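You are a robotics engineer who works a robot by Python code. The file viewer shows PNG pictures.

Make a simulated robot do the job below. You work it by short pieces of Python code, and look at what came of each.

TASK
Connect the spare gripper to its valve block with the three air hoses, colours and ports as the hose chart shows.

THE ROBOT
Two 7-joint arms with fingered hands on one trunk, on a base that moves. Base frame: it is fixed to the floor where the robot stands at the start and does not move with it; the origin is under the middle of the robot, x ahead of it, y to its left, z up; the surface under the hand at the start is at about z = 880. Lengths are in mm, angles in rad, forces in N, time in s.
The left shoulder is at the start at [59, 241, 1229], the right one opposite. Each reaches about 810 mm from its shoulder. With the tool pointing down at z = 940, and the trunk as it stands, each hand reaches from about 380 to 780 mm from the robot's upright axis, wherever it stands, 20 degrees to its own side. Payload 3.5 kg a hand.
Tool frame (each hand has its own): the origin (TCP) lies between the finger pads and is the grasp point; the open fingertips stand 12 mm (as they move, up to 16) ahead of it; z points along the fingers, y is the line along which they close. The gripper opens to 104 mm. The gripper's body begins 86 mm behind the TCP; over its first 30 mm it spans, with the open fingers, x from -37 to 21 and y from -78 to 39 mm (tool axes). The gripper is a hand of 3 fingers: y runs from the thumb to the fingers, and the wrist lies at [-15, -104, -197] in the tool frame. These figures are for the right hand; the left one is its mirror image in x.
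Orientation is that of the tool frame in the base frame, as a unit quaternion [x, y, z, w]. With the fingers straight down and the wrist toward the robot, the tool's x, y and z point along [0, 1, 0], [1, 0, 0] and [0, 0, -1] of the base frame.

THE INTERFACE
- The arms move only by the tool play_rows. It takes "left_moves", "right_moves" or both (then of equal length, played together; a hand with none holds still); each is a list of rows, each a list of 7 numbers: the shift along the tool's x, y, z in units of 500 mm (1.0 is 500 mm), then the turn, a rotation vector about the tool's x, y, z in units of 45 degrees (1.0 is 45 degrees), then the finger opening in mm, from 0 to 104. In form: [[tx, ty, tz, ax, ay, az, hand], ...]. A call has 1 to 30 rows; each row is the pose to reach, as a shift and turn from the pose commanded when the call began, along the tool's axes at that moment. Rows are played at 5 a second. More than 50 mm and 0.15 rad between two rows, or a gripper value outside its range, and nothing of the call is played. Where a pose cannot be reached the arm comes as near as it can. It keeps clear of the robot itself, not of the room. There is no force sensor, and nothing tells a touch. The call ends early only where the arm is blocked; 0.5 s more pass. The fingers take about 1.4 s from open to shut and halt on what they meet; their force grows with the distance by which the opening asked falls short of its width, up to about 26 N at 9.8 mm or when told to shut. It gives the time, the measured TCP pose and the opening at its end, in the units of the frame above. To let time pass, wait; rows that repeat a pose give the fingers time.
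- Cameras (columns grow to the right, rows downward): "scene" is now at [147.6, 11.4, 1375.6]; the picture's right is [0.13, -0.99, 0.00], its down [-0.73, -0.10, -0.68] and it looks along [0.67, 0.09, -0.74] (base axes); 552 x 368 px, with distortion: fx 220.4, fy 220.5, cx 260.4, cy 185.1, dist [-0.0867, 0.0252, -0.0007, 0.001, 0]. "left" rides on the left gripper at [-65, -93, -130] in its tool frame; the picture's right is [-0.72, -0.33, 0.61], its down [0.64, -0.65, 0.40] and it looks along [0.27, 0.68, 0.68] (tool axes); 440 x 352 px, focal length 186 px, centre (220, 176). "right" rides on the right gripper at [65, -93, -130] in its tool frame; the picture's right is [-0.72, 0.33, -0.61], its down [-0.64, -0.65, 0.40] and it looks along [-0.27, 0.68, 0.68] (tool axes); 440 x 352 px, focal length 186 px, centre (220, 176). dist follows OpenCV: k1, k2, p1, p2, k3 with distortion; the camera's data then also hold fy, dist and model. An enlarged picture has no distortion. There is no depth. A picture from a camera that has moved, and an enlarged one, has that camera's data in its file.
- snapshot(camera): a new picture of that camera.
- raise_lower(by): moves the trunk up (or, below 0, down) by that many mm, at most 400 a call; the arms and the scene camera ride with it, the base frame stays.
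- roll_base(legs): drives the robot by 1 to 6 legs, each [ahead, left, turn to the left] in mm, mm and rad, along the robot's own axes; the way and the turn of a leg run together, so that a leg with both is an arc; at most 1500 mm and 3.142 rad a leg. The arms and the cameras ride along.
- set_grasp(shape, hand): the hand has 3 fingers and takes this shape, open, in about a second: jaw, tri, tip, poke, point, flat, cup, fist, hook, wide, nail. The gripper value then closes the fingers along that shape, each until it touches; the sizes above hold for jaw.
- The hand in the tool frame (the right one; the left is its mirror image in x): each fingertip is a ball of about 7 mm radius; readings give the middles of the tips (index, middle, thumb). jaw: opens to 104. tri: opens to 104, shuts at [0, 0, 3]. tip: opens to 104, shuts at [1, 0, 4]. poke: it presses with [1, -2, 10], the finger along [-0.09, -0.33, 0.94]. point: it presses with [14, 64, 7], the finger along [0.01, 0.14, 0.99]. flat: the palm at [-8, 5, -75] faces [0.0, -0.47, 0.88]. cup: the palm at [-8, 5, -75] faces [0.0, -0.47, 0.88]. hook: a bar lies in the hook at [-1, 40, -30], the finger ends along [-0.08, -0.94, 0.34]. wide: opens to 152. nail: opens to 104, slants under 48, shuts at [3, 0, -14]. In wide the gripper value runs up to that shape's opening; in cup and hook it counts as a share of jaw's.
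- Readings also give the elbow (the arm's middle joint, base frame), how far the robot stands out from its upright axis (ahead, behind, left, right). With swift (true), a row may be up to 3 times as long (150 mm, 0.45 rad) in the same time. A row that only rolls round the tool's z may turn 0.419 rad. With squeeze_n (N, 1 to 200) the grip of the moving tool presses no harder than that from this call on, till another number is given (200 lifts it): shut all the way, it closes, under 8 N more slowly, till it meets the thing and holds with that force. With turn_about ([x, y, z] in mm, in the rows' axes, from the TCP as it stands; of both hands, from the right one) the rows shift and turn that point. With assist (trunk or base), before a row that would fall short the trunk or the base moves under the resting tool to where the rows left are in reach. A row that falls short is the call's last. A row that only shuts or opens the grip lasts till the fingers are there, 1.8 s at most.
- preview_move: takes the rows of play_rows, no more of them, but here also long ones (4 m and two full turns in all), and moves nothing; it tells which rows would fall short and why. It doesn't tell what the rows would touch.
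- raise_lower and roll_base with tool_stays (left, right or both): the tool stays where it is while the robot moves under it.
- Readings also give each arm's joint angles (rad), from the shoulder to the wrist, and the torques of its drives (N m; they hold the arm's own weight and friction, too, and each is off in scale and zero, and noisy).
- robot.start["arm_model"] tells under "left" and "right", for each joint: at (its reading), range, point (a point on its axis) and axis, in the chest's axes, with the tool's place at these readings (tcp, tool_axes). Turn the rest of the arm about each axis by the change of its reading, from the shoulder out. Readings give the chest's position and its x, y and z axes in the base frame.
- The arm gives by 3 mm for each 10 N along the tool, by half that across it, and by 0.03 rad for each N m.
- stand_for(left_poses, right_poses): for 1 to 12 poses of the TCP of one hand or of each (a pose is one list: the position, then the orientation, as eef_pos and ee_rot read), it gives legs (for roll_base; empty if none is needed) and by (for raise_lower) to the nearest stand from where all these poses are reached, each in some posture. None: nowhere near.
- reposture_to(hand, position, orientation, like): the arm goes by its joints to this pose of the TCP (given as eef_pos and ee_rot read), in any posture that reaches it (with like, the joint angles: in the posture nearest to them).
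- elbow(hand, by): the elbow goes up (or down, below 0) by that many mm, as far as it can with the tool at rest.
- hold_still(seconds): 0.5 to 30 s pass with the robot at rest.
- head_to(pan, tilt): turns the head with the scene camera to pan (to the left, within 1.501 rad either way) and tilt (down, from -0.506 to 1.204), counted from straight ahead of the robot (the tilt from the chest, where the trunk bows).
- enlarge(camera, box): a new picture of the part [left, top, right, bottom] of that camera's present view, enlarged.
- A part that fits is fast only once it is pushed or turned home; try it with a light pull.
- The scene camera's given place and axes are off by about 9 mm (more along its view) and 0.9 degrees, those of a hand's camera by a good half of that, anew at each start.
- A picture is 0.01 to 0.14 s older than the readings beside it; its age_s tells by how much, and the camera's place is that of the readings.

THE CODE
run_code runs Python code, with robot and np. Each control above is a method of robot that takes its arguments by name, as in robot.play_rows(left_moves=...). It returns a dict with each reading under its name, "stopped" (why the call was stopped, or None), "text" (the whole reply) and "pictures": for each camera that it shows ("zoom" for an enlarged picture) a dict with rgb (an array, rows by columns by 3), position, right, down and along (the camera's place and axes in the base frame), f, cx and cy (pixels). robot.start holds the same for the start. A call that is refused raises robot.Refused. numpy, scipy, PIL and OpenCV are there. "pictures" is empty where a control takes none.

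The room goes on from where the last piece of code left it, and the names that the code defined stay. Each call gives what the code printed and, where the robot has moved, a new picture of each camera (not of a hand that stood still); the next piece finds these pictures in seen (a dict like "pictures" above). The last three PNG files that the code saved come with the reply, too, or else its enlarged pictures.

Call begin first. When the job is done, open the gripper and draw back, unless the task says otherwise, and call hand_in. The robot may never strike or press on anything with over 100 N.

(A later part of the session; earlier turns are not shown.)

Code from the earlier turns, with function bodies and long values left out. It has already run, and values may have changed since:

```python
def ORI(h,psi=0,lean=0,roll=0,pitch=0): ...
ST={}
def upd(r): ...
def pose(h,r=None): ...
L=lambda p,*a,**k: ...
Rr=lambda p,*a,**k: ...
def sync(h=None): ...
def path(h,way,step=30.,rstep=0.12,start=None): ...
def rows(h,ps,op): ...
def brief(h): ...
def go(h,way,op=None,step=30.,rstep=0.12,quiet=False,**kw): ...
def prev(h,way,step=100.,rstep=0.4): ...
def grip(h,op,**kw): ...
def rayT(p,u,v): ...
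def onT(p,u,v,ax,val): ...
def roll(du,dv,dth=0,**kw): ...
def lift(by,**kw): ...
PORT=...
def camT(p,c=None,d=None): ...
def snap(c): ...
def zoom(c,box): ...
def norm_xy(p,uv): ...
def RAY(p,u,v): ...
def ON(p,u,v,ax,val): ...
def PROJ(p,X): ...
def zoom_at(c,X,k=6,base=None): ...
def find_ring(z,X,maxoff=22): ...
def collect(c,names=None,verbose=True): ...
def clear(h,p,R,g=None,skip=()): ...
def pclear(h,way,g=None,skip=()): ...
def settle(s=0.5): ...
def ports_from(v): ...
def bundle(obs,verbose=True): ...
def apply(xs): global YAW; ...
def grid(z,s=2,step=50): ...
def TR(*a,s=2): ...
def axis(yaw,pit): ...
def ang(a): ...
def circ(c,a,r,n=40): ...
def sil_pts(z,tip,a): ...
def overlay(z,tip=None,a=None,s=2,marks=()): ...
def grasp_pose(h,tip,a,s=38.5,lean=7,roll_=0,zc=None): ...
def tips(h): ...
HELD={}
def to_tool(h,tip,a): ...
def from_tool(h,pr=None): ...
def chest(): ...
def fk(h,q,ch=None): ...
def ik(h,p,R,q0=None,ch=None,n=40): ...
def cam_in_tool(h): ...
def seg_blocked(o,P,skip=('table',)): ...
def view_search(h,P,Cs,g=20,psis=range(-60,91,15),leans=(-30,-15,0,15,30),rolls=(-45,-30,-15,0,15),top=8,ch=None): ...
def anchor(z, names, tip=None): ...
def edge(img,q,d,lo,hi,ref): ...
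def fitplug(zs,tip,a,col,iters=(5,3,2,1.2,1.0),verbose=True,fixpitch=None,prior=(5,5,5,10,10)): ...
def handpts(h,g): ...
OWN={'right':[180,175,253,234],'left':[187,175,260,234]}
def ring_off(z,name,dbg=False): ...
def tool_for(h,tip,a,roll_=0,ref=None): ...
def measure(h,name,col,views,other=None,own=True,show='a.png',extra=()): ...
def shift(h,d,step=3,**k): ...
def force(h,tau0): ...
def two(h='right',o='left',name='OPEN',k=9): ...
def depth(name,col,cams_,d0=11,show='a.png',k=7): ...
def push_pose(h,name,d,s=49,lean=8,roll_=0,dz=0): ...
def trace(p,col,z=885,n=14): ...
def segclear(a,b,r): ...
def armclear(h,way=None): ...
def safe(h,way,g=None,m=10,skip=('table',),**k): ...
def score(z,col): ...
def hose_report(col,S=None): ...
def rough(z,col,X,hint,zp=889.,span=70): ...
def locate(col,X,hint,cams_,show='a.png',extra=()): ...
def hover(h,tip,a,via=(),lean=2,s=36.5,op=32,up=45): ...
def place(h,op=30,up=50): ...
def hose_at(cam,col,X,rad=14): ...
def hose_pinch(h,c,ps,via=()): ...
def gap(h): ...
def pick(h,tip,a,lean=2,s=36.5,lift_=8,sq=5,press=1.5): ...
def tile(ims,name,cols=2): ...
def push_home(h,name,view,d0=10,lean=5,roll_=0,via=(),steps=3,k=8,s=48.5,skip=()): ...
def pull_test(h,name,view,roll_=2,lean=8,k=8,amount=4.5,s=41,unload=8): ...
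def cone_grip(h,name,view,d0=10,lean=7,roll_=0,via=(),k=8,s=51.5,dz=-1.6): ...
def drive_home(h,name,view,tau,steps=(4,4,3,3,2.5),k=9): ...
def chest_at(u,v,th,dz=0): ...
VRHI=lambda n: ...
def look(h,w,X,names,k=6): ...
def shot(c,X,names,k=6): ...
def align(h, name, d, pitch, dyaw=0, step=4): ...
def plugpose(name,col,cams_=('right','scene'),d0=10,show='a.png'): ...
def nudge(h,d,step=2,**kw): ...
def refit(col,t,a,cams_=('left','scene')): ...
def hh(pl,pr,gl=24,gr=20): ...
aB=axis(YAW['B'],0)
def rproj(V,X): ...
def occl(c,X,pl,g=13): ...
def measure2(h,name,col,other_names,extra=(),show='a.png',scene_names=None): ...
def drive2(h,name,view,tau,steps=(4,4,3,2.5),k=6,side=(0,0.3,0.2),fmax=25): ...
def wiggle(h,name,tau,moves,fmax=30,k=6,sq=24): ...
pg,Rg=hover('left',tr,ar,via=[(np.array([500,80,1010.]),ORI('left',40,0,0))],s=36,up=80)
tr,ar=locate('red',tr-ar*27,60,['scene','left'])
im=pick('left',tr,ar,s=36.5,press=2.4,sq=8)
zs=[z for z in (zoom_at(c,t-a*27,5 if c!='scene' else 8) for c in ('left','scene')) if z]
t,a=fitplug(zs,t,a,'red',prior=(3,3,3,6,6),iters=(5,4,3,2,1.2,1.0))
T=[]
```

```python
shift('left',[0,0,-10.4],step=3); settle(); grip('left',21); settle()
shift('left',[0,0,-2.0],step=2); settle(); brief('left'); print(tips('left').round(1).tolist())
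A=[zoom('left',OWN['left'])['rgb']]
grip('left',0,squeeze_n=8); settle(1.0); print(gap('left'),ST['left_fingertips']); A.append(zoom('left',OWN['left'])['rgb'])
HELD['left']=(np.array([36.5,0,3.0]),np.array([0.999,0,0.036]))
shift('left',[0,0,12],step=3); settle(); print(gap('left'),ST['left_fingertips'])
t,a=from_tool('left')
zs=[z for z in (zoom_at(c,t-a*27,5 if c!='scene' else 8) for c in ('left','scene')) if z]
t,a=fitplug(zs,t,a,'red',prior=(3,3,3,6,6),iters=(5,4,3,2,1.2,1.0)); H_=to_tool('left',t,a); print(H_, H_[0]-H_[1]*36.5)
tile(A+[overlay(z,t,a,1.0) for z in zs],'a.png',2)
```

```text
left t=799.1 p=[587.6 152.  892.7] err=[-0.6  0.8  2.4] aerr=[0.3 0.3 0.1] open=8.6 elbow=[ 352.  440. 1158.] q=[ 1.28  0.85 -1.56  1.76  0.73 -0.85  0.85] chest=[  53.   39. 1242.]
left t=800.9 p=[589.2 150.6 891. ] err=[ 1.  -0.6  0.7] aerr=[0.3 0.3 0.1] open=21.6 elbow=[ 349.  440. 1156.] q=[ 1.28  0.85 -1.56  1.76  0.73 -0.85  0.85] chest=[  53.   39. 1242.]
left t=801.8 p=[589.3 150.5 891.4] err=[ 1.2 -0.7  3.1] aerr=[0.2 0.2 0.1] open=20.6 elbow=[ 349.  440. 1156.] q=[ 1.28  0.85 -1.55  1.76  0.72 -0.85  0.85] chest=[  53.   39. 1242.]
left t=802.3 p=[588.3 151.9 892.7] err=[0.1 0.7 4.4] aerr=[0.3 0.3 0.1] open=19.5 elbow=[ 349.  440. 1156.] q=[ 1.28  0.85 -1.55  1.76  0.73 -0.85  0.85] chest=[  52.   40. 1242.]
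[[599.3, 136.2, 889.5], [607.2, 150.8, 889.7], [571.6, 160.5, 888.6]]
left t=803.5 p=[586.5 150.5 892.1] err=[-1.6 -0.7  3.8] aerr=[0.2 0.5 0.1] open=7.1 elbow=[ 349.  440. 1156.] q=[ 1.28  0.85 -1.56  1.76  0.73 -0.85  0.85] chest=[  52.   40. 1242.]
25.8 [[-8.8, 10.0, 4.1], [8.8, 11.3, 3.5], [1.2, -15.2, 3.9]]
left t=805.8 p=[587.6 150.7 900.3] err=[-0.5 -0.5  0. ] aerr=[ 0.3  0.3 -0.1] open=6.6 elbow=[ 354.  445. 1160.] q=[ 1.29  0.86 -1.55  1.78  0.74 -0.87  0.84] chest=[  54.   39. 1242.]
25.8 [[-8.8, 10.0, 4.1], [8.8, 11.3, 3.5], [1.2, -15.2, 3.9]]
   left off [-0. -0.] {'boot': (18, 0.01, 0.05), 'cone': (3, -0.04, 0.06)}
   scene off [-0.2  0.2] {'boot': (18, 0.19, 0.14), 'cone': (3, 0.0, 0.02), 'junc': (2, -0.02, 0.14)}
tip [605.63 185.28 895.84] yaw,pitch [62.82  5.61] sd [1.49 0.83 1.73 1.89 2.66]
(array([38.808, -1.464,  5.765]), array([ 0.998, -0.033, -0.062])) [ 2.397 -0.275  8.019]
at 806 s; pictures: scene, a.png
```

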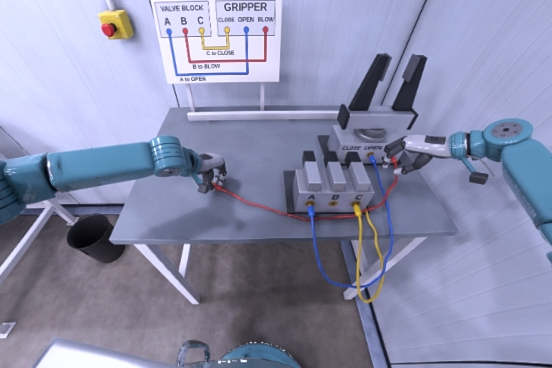

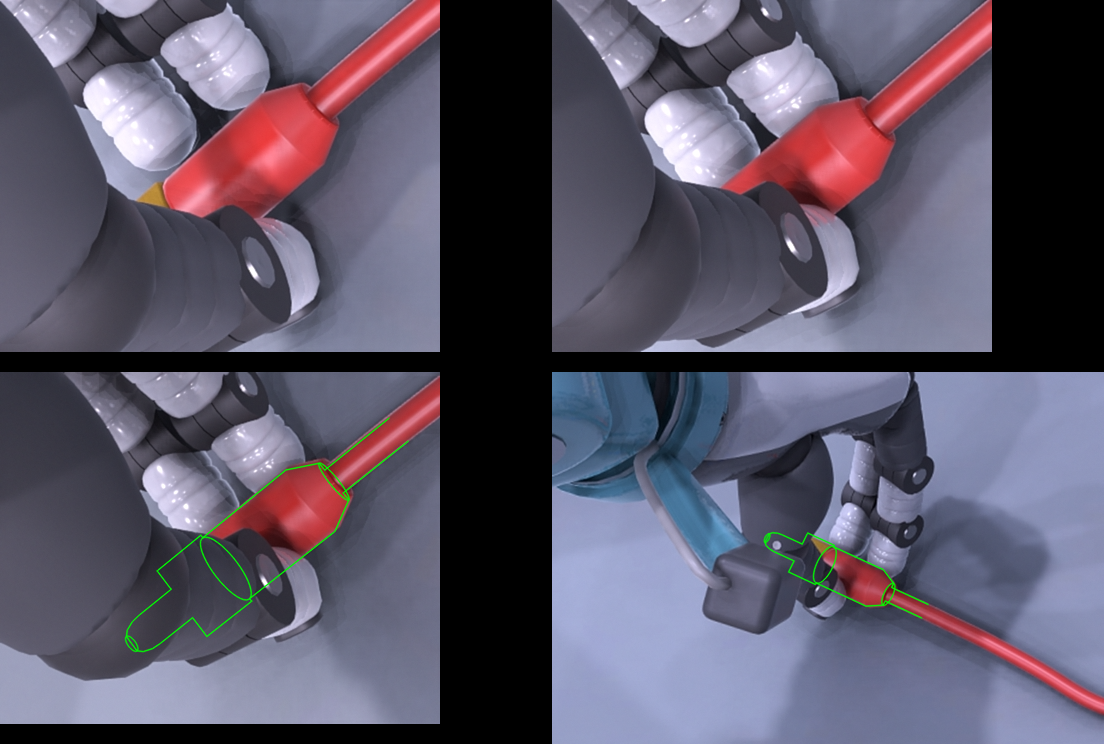

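```python
HELD['left']=(np.array([37.5,-2.3,4.0]),np.array([1,-0.02,0.0])/np.hypot(1,0.02))
way=[(np.array([575,135,930.]),ORI('left',56,2,-2)),(np.array([520,85,958.]),ORI('left',38,1,0)),(np.array([455,25,972.]),ORI('left',15,0,3))]
safe('left',way,step=13,rstep=0.06,quiet=True); settle(); brief('left'); print(gap('left'))
t,a=from_tool('left')
zs=[z for z in (zoom_at(c,t-a*27,5 if c!='scene' else 8) for c in ('left','scene')) if z]
tile([overlay(z,t,a,1.0) for z in zs]+[overlay(zoom_at('scene',np.array([430,-80,900.]),2.5),s=1.2)],'a.png',3)
```

```text
clear hand (73.8, 'valve', 7) arm ((194, 'table'), np.float64(0.0))
left t=810.6 p=[455.6  24.3 972.8] err=[ 0.6 -0.7  0.8] aerr=[-0.3  0.4  0.3] open=6.6 elbow=[ 390.  392. 1198.] q=[ 1.51  0.67 -1.59  1.96  1.3  -0.92  0.21] chest=[  54.   40. 1242.]
25.8
at 811 s; pictures: scene, left, a.png
```

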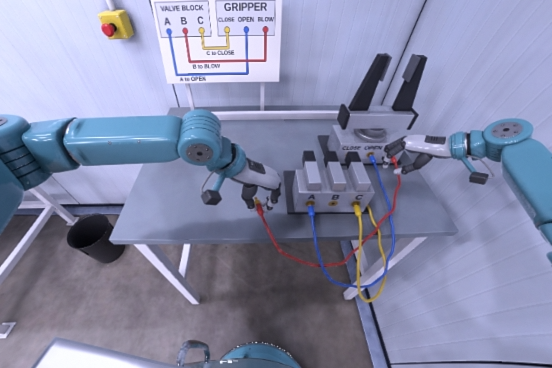

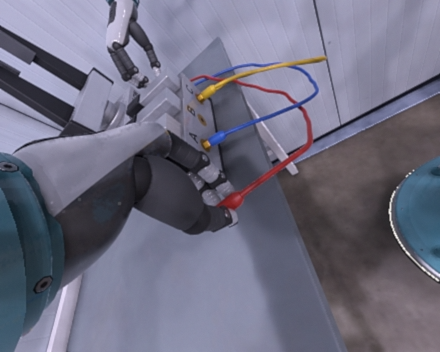

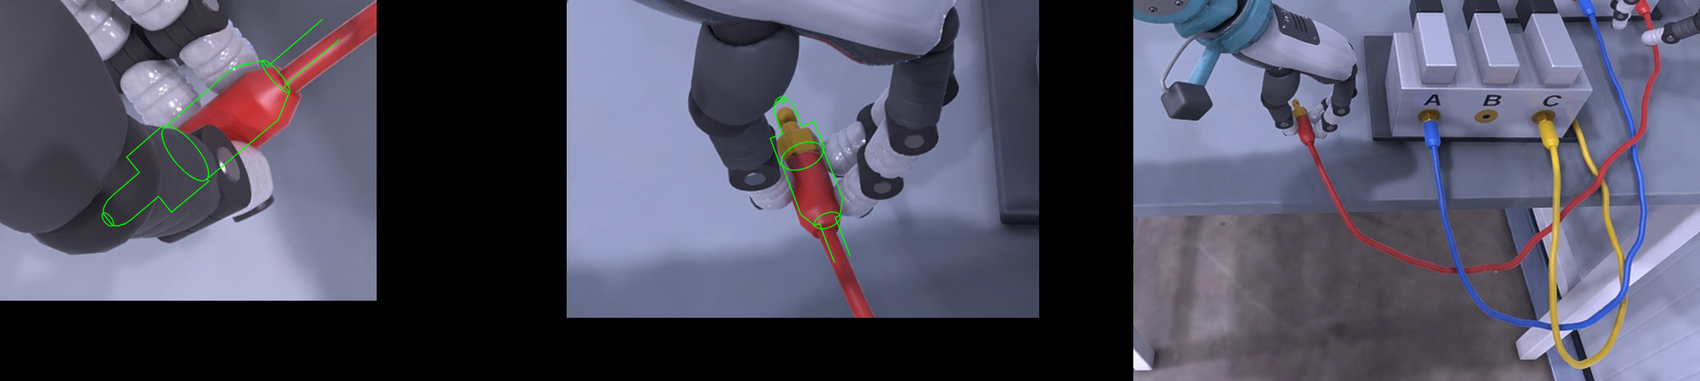

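```python
t,a=from_tool('left')
zs=[z for z in (zoom_at('right',t-a*27,9),zoom_at('scene',t-a*27,12),zoom_at('left',t-a*35,6)) if z]
t,a=fitplug(zs,t,a,'red',prior=(3,3,3,6,8),iters=(5,4,3,2,1.2,1.0)); H_=to_tool('left',t,a); print(H_, H_[0]-H_[1]*36.5)
tile([overlay(z,t,a,1.2) for z in zs],'a.png',3); print(ST['left_fingertips'])
```

```text
right off [ 0.2 -0.6] {'boot': (5, 0.04, 0.25), 'nose': (2, -0.02, 0.13), 'junc': (1, 0.19, 0.0), 'tip': (3, -0.04, 0.0)}
   scene off [-0.6 -0.8] {'boot': (19, 0.16, 0.37), 'cone': (3, 0.66, 0.06), 'nose': (4, 0.12, 0.02), 'junc': (5, -0.02, 0.41)}
   left off [ 1.  -0.4] {'boot': (21, 0.22, 0.21), 'cone': (2, 0.11, 0.01), 'junc': (1, 0.12, 0.0)}
tip [488.08  35.57 967.25] yaw,pitch [14.43  0.27] sd [0.43 0.57 0.61 0.26 0.45]
(array([34.324, -2.04 ,  5.412]), array([ 1.   ,  0.014, -0.013])) [-2.169 -2.558  5.877]
[[-8.8, 10.0, 4.1], [8.8, 11.3, 3.5], [1.2, -15.2, 3.9]]
at 811 s; pictures: a.png
```

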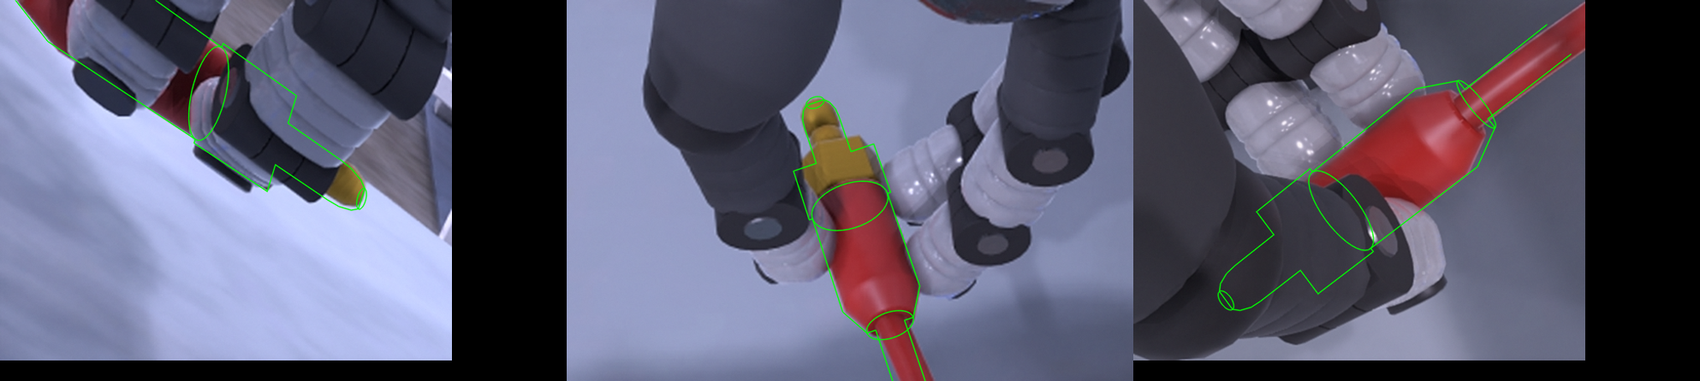

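```python
HELD['left']=H_
PB=tool_for('left',PORT['B']-aB*20,axis(YAW['B'],0),6)
way=[(np.array([440,-40,980.]),ORI('left',4,0,5)),(np.array([434,-115,981.]),ORI('left',0,0,6))]
safe('left',way,step=10,rstep=0.06,quiet=True); settle(); brief('left'); print(gap('left'))
A=[overlay(zoom_at('scene',np.array([410,-160,900.]),2.5),s=1.2),overlay(zoom('left',OWN['left']),s=1.1)]
way=[(np.array([434,-155,976.]),None),(PB[0]+[0,0,24],PB[1])]
safe('left',way,step=8,rstep=0.06,quiet=True); settle(); brief('left'); print(gap('left'))
A+=[overlay(zoom_at('scene',np.array([410,-160,900.]),2.5),s=1.2),overlay(zoom('left',OWN['left']),s=1.1)]
tile(A,'a.png',2)
PB5=tool_for('left',PORT['B']-aB*4,axis(YAW['B'],0),6); print(clear('left',*PB5,13,('table',)),clear('left',PB5[0]+aB*13,PB5[1],24,('table','valve')))
```

```text
clear hand (29.0, 'plugA', 1) arm ((147, 'solA'), np.float64(0.1))
left t=814.7 p=[ 434.6 -115.1  980.9] err=[ 0.6 -0.1 -0.1] aerr=[-0.2  0.2  0.2] open=4.5 elbow=[ 413.  248. 1199.] q=[ 1.54  0.18 -1.57  1.55  1.46 -1.   -0.03] chest=[  54.   40. 1239.]
25.8
clear hand (30.6, 'valve', 4) arm ((116, 'solA'), np.float64(0.0))
left t=817.3 p=[ 437.6 -166.9  961.7] err=[ 1.1 -0.3  0.9] aerr=[-0.1  0.   0.3] open=4.4 elbow=[ 401.  193. 1186.] q=[ 1.5  -0.01 -1.58  1.29  1.48 -0.97 -0.12] chest=[  53.   39. 1242.]
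25.2
(11.6, 'valve', 7) (7.7, 'solC', 10)
at 817 s; pictures: scene, left, a.png
```

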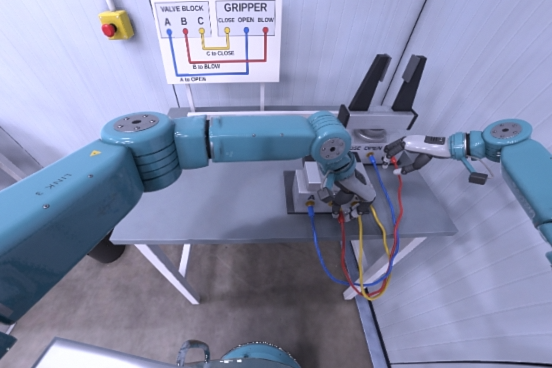

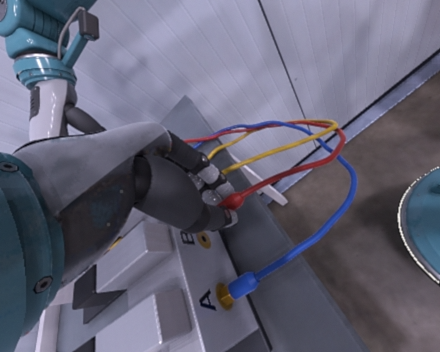

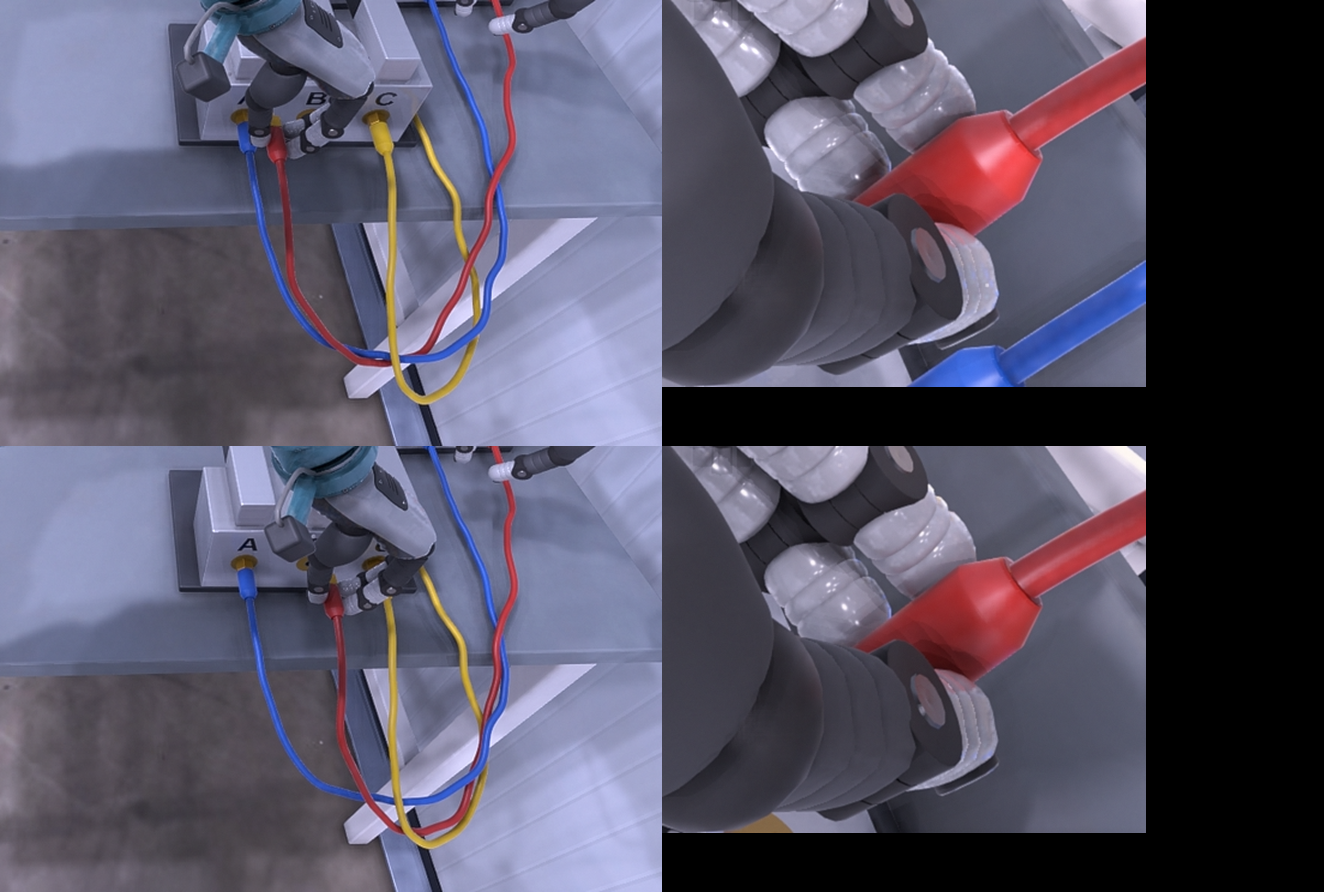

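```python
t,a=measure2('left','B','red',['B'],scene_names=['B'],show='b.png')
```

```text
right anchor B [-0.09  0.74]
scene no anchor
left no anchor
   right off [-0.1 -0. ] {'nose': (8, 0.01, 0.02), 'tip': (3, 0.05, 0.0)}
   scene off [-1.  -1.4] {'boot': (19, 0.12, 0.25), 'cone': (3, 0.1, 0.05), 'junc': (2, -0.1, 0.04)}
   left off [-0.5 -0.6] {'boot': (19, 0.14, 0.29), 'cone': (3, -0.05, 0.0)}
tip [ 470.69 -163.95  957.47] yaw,pitch [-0.49  2.02] sd [0.17 0.53 0.34 0.64 1.2 ]
along -20.10  lateral(left+) 0.61  height 26.24 | yaw err 1.18 pitch 2.02 held (array([33.11 , -2.857,  4.172]), array([ 0.999, -0.004, -0.046])) gap 25.2
at 817 s; pictures: b.png
```

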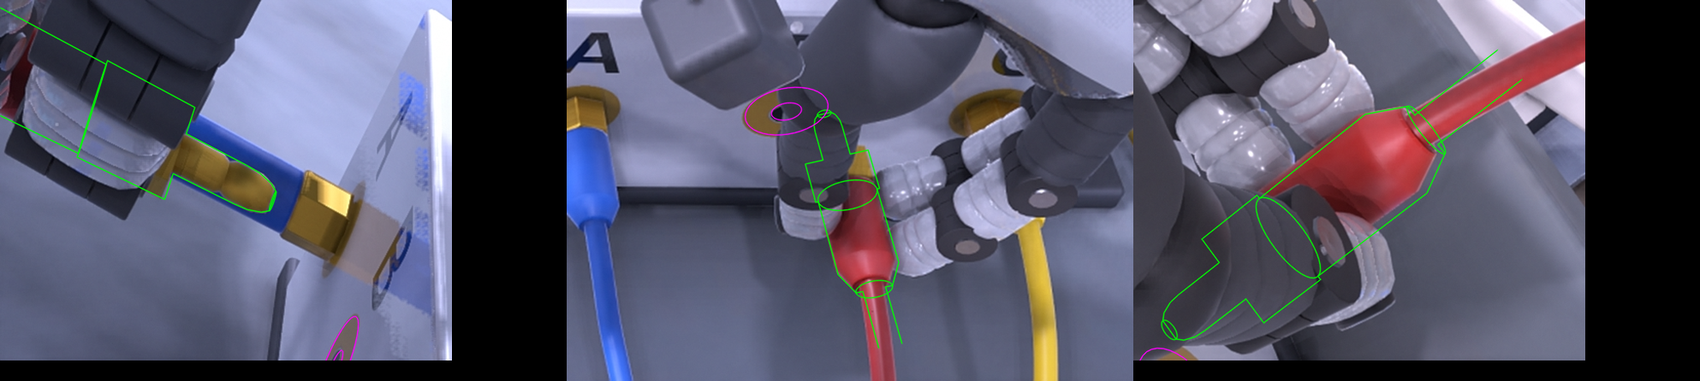

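```python
align('left','B',-10,3.0,step=4); brief('left')
t,a=measure2('left','B','red',['B'],scene_names=['B'])
tile([overlay(zoom_at('right',PORT['B']-aB*8,10),t,a,1.6,['B']),overlay(zoom_at('scene',PORT['B']-aB*22,12),t,a,1.4,['A','B','C'])],'b.png',2)
```

```text
clear now (17.6, 'plugC', 4) at 9 deep (-0.1, 'valve', 7)
left t=819.2 p=[ 446.3 -167.3  934.2] err=[-0.1 -0.4  0.2] aerr=[-0.2  0.  -0.1] open=4.4 elbow=[ 398.  189. 1171.] q=[ 1.45 -0.03 -1.6   1.22  1.47 -0.94 -0.21] chest=[  53.   39. 1242.]
left t=819.7 p=[ 446.2 -167.4  934.3] err=[-0.2 -0.5  0.3] aerr=[-0.2 -0.1 -0.1] open=4.4 elbow=[ 398.  189. 1171.] q=[ 1.45 -0.03 -1.6   1.22  1.47 -0.94 -0.21] chest=[  53.   39. 1242.]
right anchor B [-0.18  0.94]
scene no anchor
left no anchor
   right off [-0. -0.] {'boot': (1, 0.21, 0.0), 'nose': (8, 0.03, 0.09), 'tip': (3, 0.03, 0.0)}
   scene off [-0.5 -1. ] {'boot': (19, 0.22, 0.21), 'cone': (3, 0.06, 0.06), 'junc': (3, -0.15, 0.19)}
   left off [-0.2 -0.3] {'boot': (20, 0.12, 0.23), 'cone': (2, -0.19, 0.06)}
tip [ 480.82 -164.68  931.8 ] yaw,pitch [-2.65  1.26] sd [0.18 0.51 0.35 0.41 0.61]
along -9.96  lateral(left+) 0.18  height 0.57 | yaw err -0.98 pitch 1.26 held (array([34.5  , -3.629,  3.149]), array([ 1.   ,  0.009, -0.015])) gap 25.2
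at 820 s; pictures: scene, left, a.png, b.png
```

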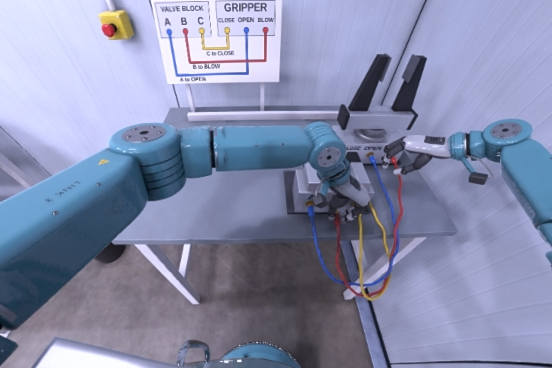

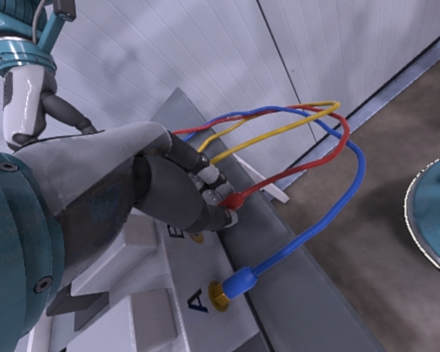

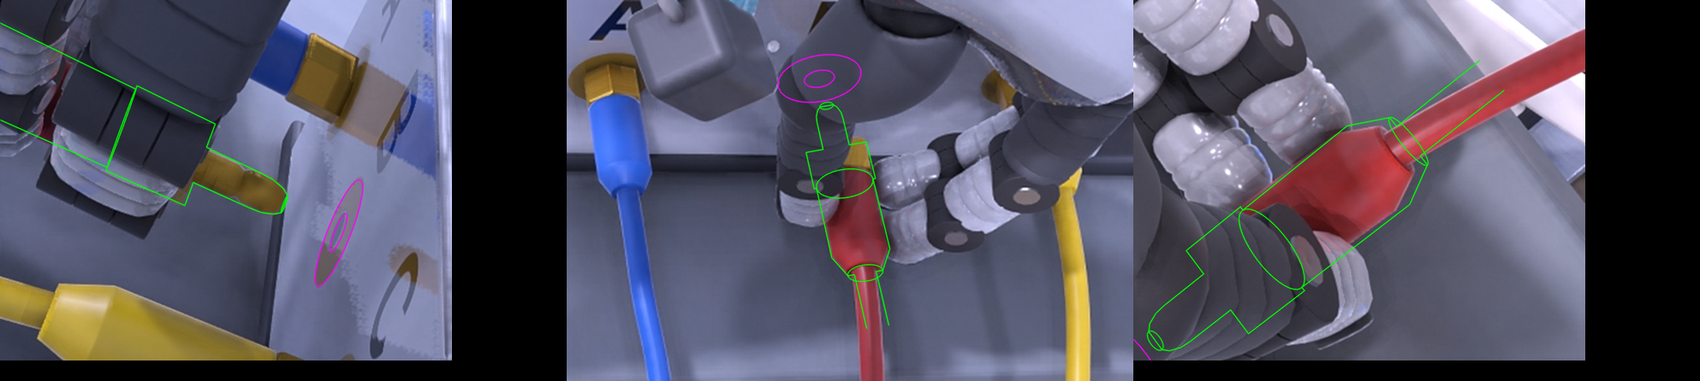

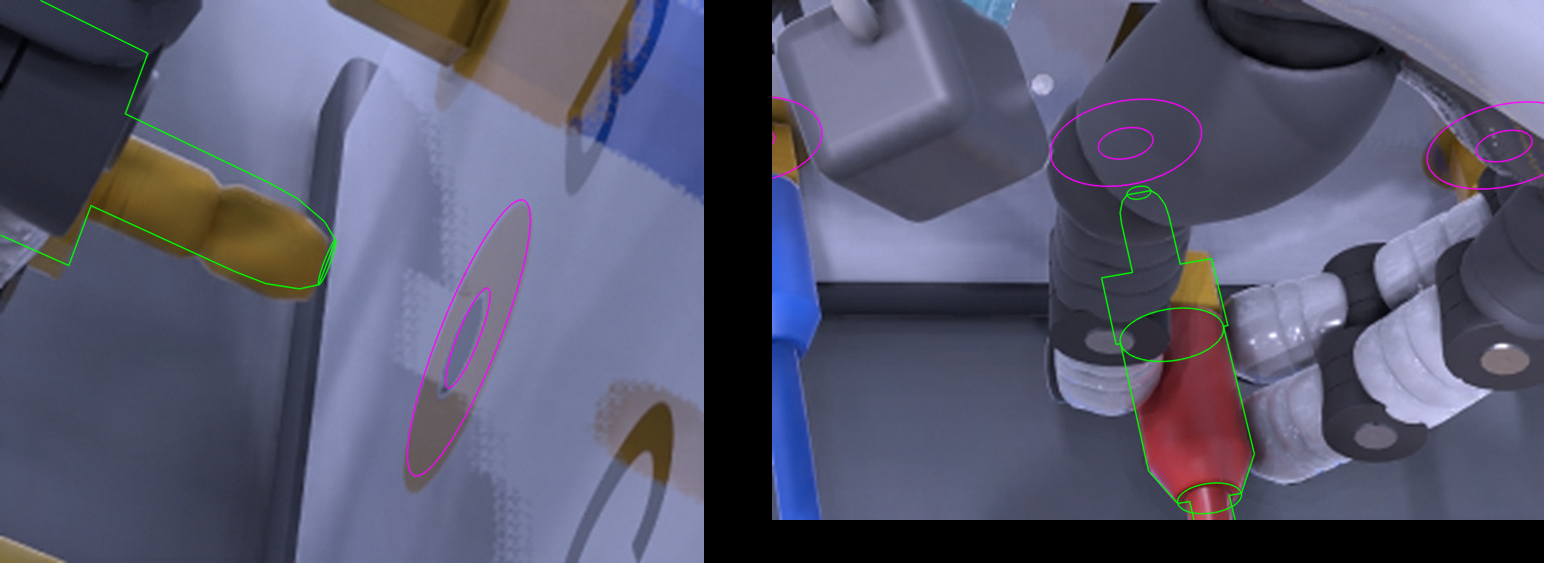

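```python
shift('left',aB*7+np.array([0,-0.1,-0.4]),step=3); settle(); brief('left')
t,a=from_tool('left')
zlo=shot('right',t-a*8,['B'],6); zlo9=zoom_at('right',PORT['B']-aB*6,10)
VB2=(np.array([585,-325,1060.]),ORI('right',-45,0,0))
print(rproj(VB2,PORT['B']-aB*5),occl(rproj(VB2,PORT['B'])[1],PORT['B']-aB*6,pose('left')),hh(pose('left'),VB2)); prev('right',[VB2])
look('right',[VB2],t-a*8,['B'])
t,a=measure2('left','B','red',['B'],scene_names=['B'],extra=[zlo])
tile([overlay(zlo9,t,a,1.6,['B']),overlay(zoom_at('right',PORT['B']-aB*6,12),t,a,1.6,['B'])],'b.png',2)
```

```text
left t=820.9 p=[ 453.7 -168.   933.4] err=[ 0.2 -0.8 -0.2] aerr=[-0.2  0.  -0.2] open=4.4 elbow=[ 396.  184. 1172.] q=[ 1.44 -0.04 -1.59  1.18  1.48 -0.95 -0.25] chest=[  53.   39. 1242.]
left t=821.4 p=[ 452.3 -167.2  934.6] err=[-1.1  0.   1. ] aerr=[-0.2 -0.1 -0.1] open=4.4 elbow=[ 398.  186. 1175.] q=[ 1.44 -0.04 -1.59  1.18  1.48 -0.95 -0.25] chest=[  53.   39. 1242.]
right no anchor
(array([ 64., 128.]), array([ 473., -345., 1190.])) 7.9 144.1
preview right 1 : every row is in reach
right fingertips at the last pose, as now bent (base frame): [[650.0, -143.0, 1054.0], [666.0, -152.0, 1053.0], [641.0, -177.0, 1055.0]]
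right anchor None
right no anchor
scene no anchor
left no anchor
   right off [ 0.2 -1. ] {'boot': (1, -0.06, 0.0), 'nose': (8, -0.01, 0.05), 'tip': (3, -0.0, 0.0)}
   scene off [ 0.1 -1. ] {'boot': (19, 0.22, 0.23), 'cone': (3, 0.06, 0.1), 'junc': (3, -0.13, 0.14)}
   left off [-0.1 -0.2] {'boot': (19, 0.11, 0.19), 'cone': (3, -0.05, 0.04)}
   right off [-1.2  0.4] {'boot': (2, 0.53, 0.42), 'nose': (7, -0.01, 0.04), 'tip': (3, 0.03, 0.0)}
tip [ 488.41 -164.71  930.9 ] yaw,pitch [-1.96  3.39] sd [0.41 0.51 0.63 0.3  0.42]
along -2.37  lateral(left+) 0.37  height -0.33 | yaw err -0.29 pitch 3.39 held (array([35.923, -3.315,  4.329]), array([ 0.999, -0.006, -0.051])) gap 25.2
at 823 s; pictures: scene, right, left, a.png, b.png
```

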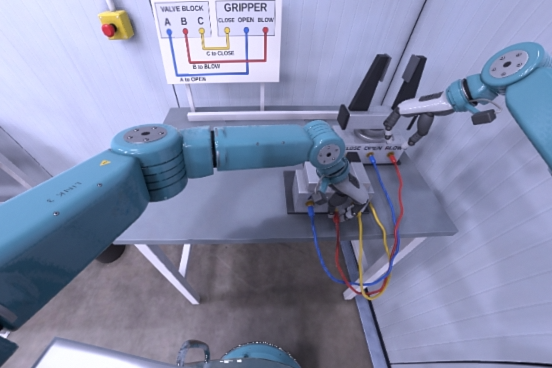

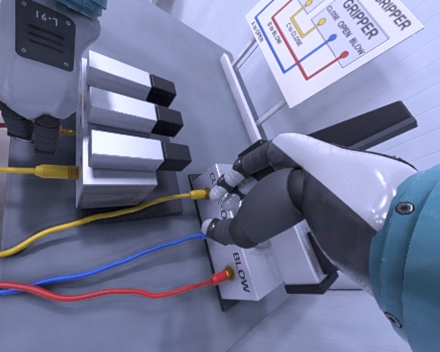

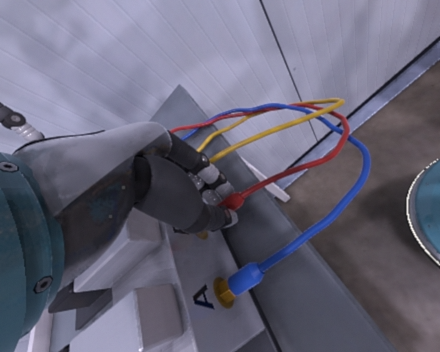

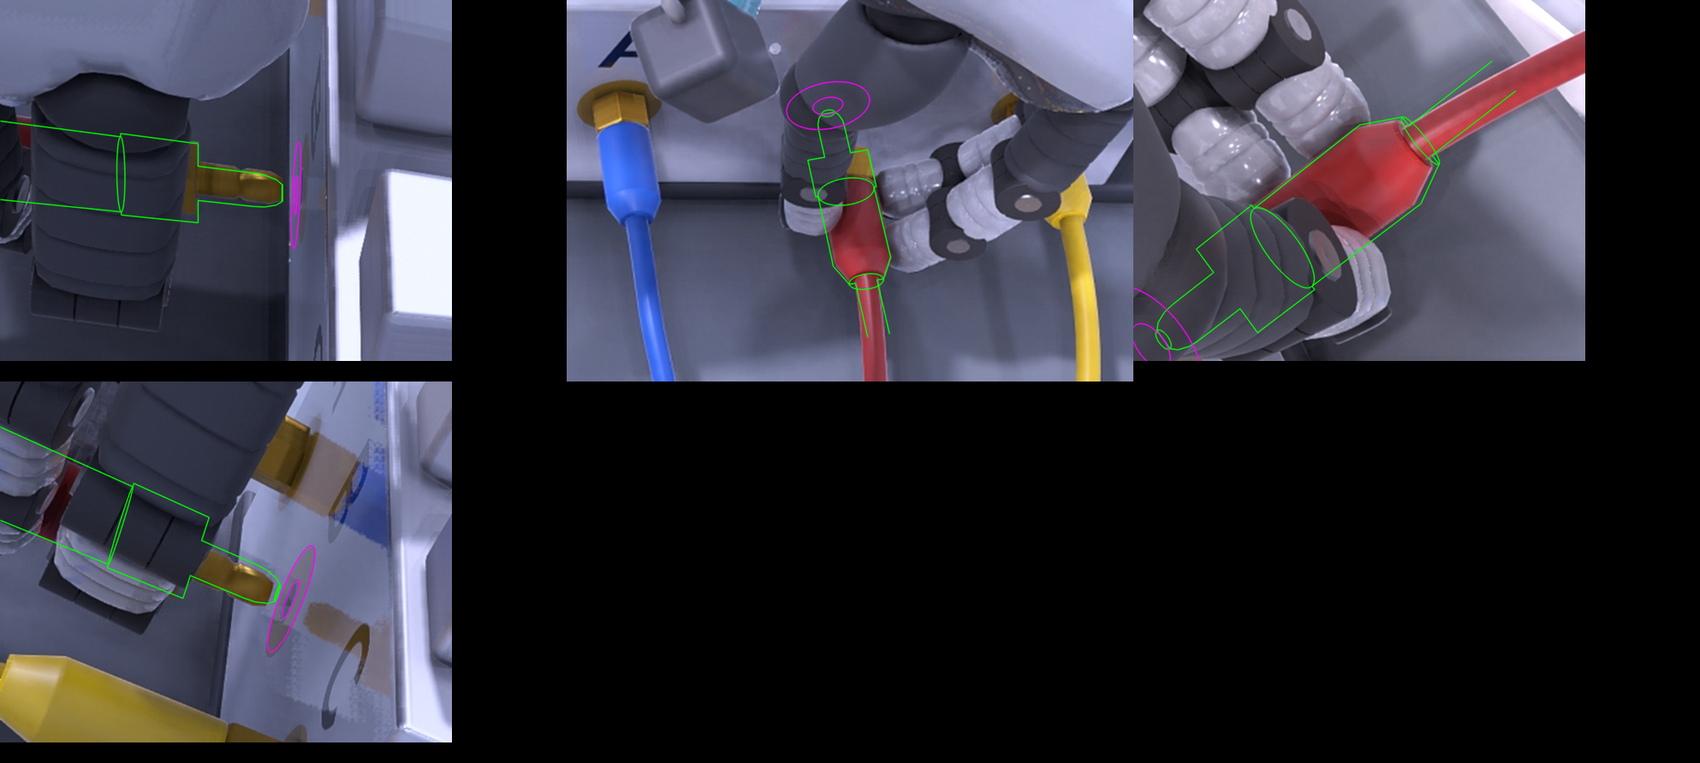

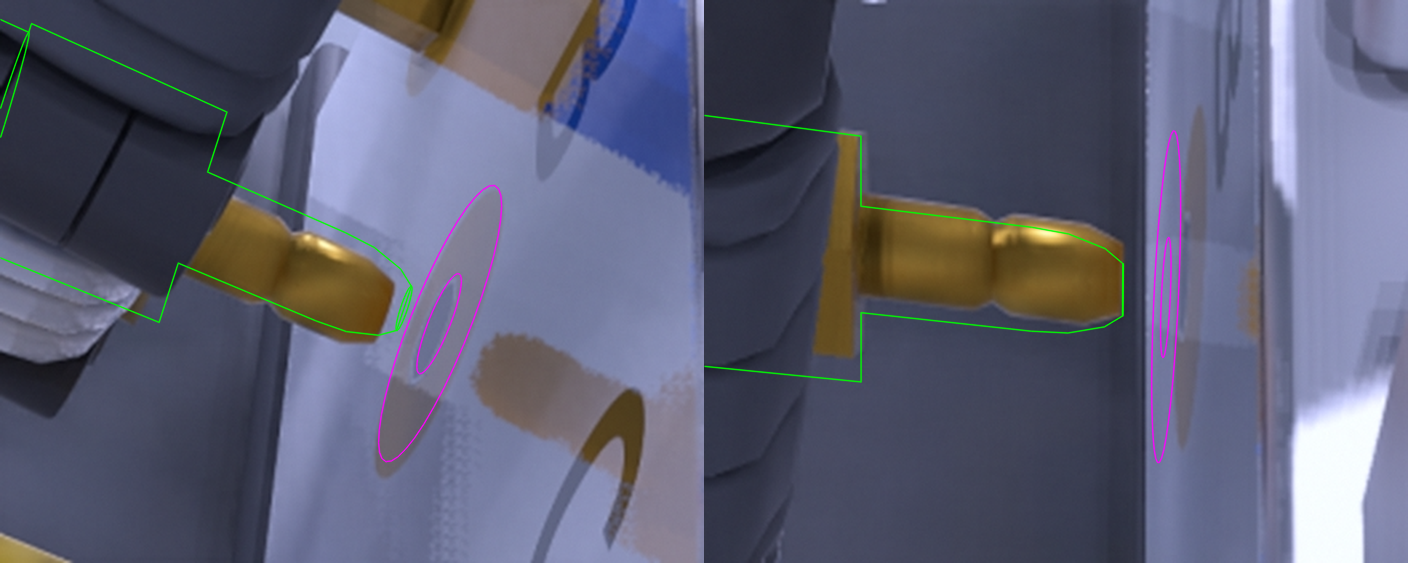

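```python
tauL=ST['left_joint torques']; ims=[]
shift('left',aB*4+np.array([0,0.3,0.1]),step=1.5); print(force('left',tauL))
shift('left',aB*3.5,step=1.5); settle(); print(force('left',tauL)); two('left','right','B')
shift('left',aB*2.5+np.array([0,0.2,1.2]),step=1.5,squeeze_n=9); settle(); brief('left'); print(force('left',tauL)); two('left','right','B')
tile(ims,'a.png',2)
```

```text
left t=823.9 p=[ 457.9 -167.7  934.9] err=[ 0.5 -0.7  1.2] aerr=[-0.2  0.  -0.1] open=5.8 elbow=[ 397.  181. 1172.] q=[ 1.44 -0.04 -1.58  1.16  1.49 -0.95 -0.27] chest=[  53.   39. 1242.]
[ 0.  -2.2 -1.3]
left t=825.0 p=[ 461.2 -166.7  934.3] err=[0.2 0.4 0.6] aerr=[-0.2 -0.1 -0.1] open=5.9 elbow=[ 397.  180. 1170.] q=[ 1.44 -0.04 -1.57  1.14  1.5  -0.96 -0.29] chest=[  53.   39. 1242.]
[ 1.7 -0.   0.3]
left t=826.2 p=[ 463.6 -167.6  934.4] err=[ 0.2 -0.6 -0.5] aerr=[-0.2  0.  -0.1] open=5.8 elbow=[ 396.  181. 1171.] q=[ 1.44 -0.05 -1.57  1.13  1.51 -0.96 -0.3 ] chest=[  52.   40. 1243.]
left t=826.7 p=[ 463.6 -167.6  934.4] err=[ 0.2 -0.6 -0.5] aerr=[-0.2  0.1 -0. ] open=5.8 elbow=[ 395.  180. 1170.] q=[ 1.44 -0.05 -1.57  1.13  1.51 -0.96 -0.3 ] chest=[  53.   40. 1243.]
[ 5.2 -2.2 -1.1]
at 827 s; pictures: scene, left, a.png
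```

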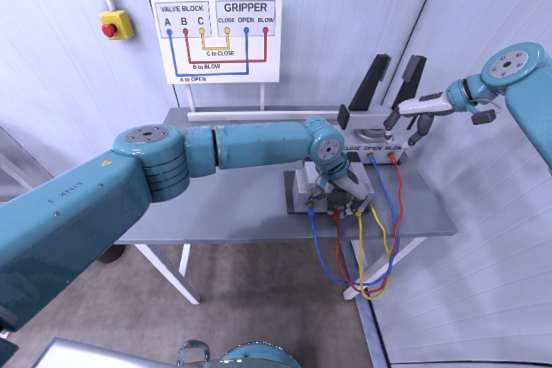

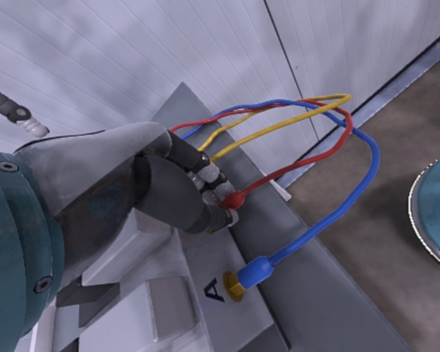

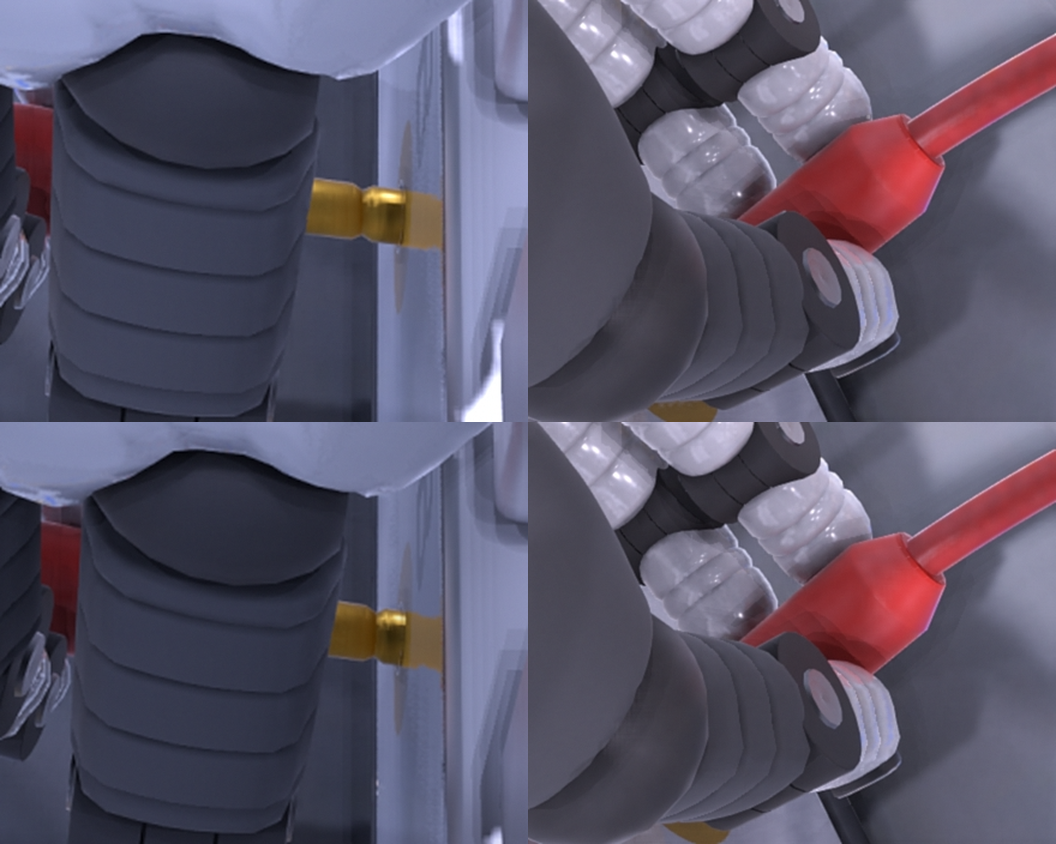

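```python
ims=[]
shift('left',aB*2.5+[0,0.2,0.6],step=1.5,squeeze_n=11); print(force('left',tauL)); two('left','right','B')
shift('left',aB*2.5,step=1.5,squeeze_n=13); print(force('left',tauL)); two('left','right','B')
shift('left',aB*2.5,step=1.5,squeeze_n=14); settle(); brief('left'); print(force('left',tauL)); two('left','right','B')
tile(ims[::2]+ims[1::2],'a.png',3)
```

```text
left t=827.5 p=[ 464.9 -166.6  935. ] err=[-1.   0.3 -0.5] aerr=[-0.2  0.1 -0. ] open=6.4 elbow=[ 395.  177. 1171.] q=[ 1.44 -0.05 -1.57  1.12  1.51 -0.96 -0.31] chest=[  53.   40. 1243.]
[ 5.1 -3.  -0.9]
left t=828.2 p=[ 466.5 -167.6  935.3] err=[-1.9 -0.6 -0.2] aerr=[-0.2  0.3 -0. ] open=5.0 elbow=[ 396.  176. 1172.] q=[ 1.44 -0.05 -1.56  1.11  1.52 -0.97 -0.32] chest=[  52.   40. 1243.]
[ 7.4 -3.6 -1.2]
left t=828.7 p=[ 466.8 -167.8  935.1] err=[-4.2 -0.8 -0.4] aerr=[-0.2  0.4 -0. ] open=5.5 elbow=[ 396.  176. 1172.] q=[ 1.44 -0.06 -1.56  1.1   1.52 -0.97 -0.33] chest=[  52.   40. 1243.]
left t=829.2 p=[ 466.8 -167.8  935. ] err=[-4.2 -0.8 -0.5] aerr=[-0.2  0.4 -0.2] open=5.2 elbow=[ 396.  176. 1172.] q=[ 1.44 -0.06 -1.56  1.1   1.52 -0.97 -0.33] chest=[  52.   40. 1243.]
[ 9.1 -2.8 -1.7]
at 829 s; pictures: scene, left, a.png
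```

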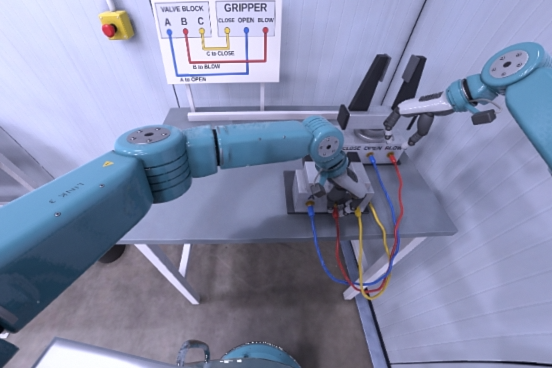

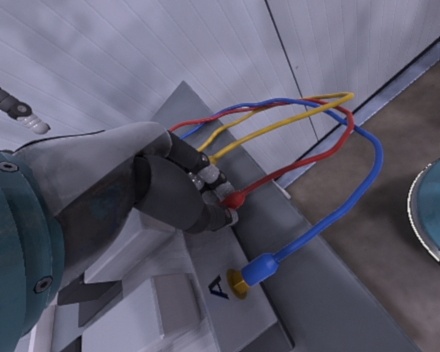

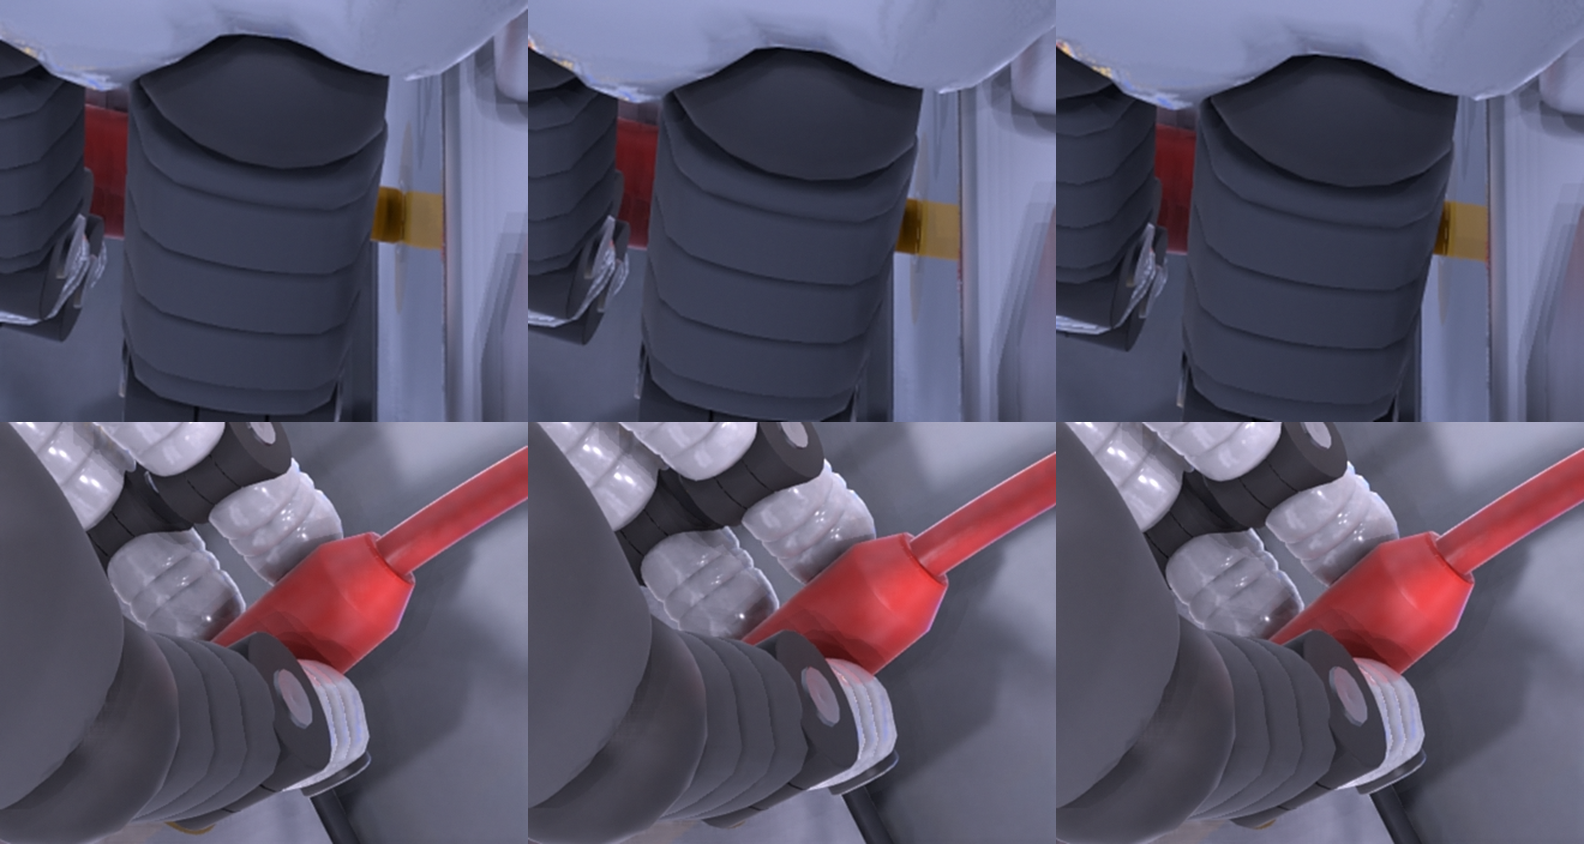

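```python
ims=[]
shift('left',aB*1.8+[0,0.3,0],step=1.5,squeeze_n=15); settle(); print(force('left',tauL)); two('left','right','B')
shift('left',-aB*5.5+[0,0,-0.3],step=2,squeeze_n=6); settle(); print(force('left',tauL)); two('left','right','B')
grip('left',17); grip('left',23); settle(); two('left','right','B')
tile(ims[::2]+ims[1::2],'a.png',3)
```

```text
left t=830.0 p=[ 467.8 -167.1  936.3] err=[-4.9 -0.3  0.8] aerr=[-0.1  0.5 -0.1] open=4.6 elbow=[ 393.  176. 1173.] q=[ 1.44 -0.06 -1.56  1.09  1.53 -0.97 -0.34] chest=[  53.   39. 1242.]
[11.4 -3.9 -2.3]
left t=831.6 p=[ 466.8 -168.   936.1] err=[-0.4 -1.4  0.9] aerr=[-0.1  0.  -0.1] open=6.2 elbow=[ 394.  180. 1172.] q=[ 1.44 -0.05 -1.56  1.11  1.51 -0.97 -0.32] chest=[  52.   39. 1242.]
[ 3.2 -1.1 -0.9]
left t=833.4 p=[ 467.6 -166.7  935.6] err=[ 0.4 -0.1  0.4] aerr=[-0.1  0.   0.1] open=15.3 elbow=[ 394.  180. 1172.] q=[ 1.44 -0.05 -1.56  1.11  1.51 -0.97 -0.32] chest=[  53.   39. 1242.]
left t=834.2 p=[ 467.5 -166.8  935.6] err=[ 0.2 -0.2  0.4] aerr=[-0.2  0.  -0.1] open=19.2 elbow=[ 394.  180. 1172.] q=[ 1.44 -0.05 -1.56  1.11  1.51 -0.97 -0.32] chest=[  53.   39. 1242.]
at 835 s; pictures: scene, left, a.png
```

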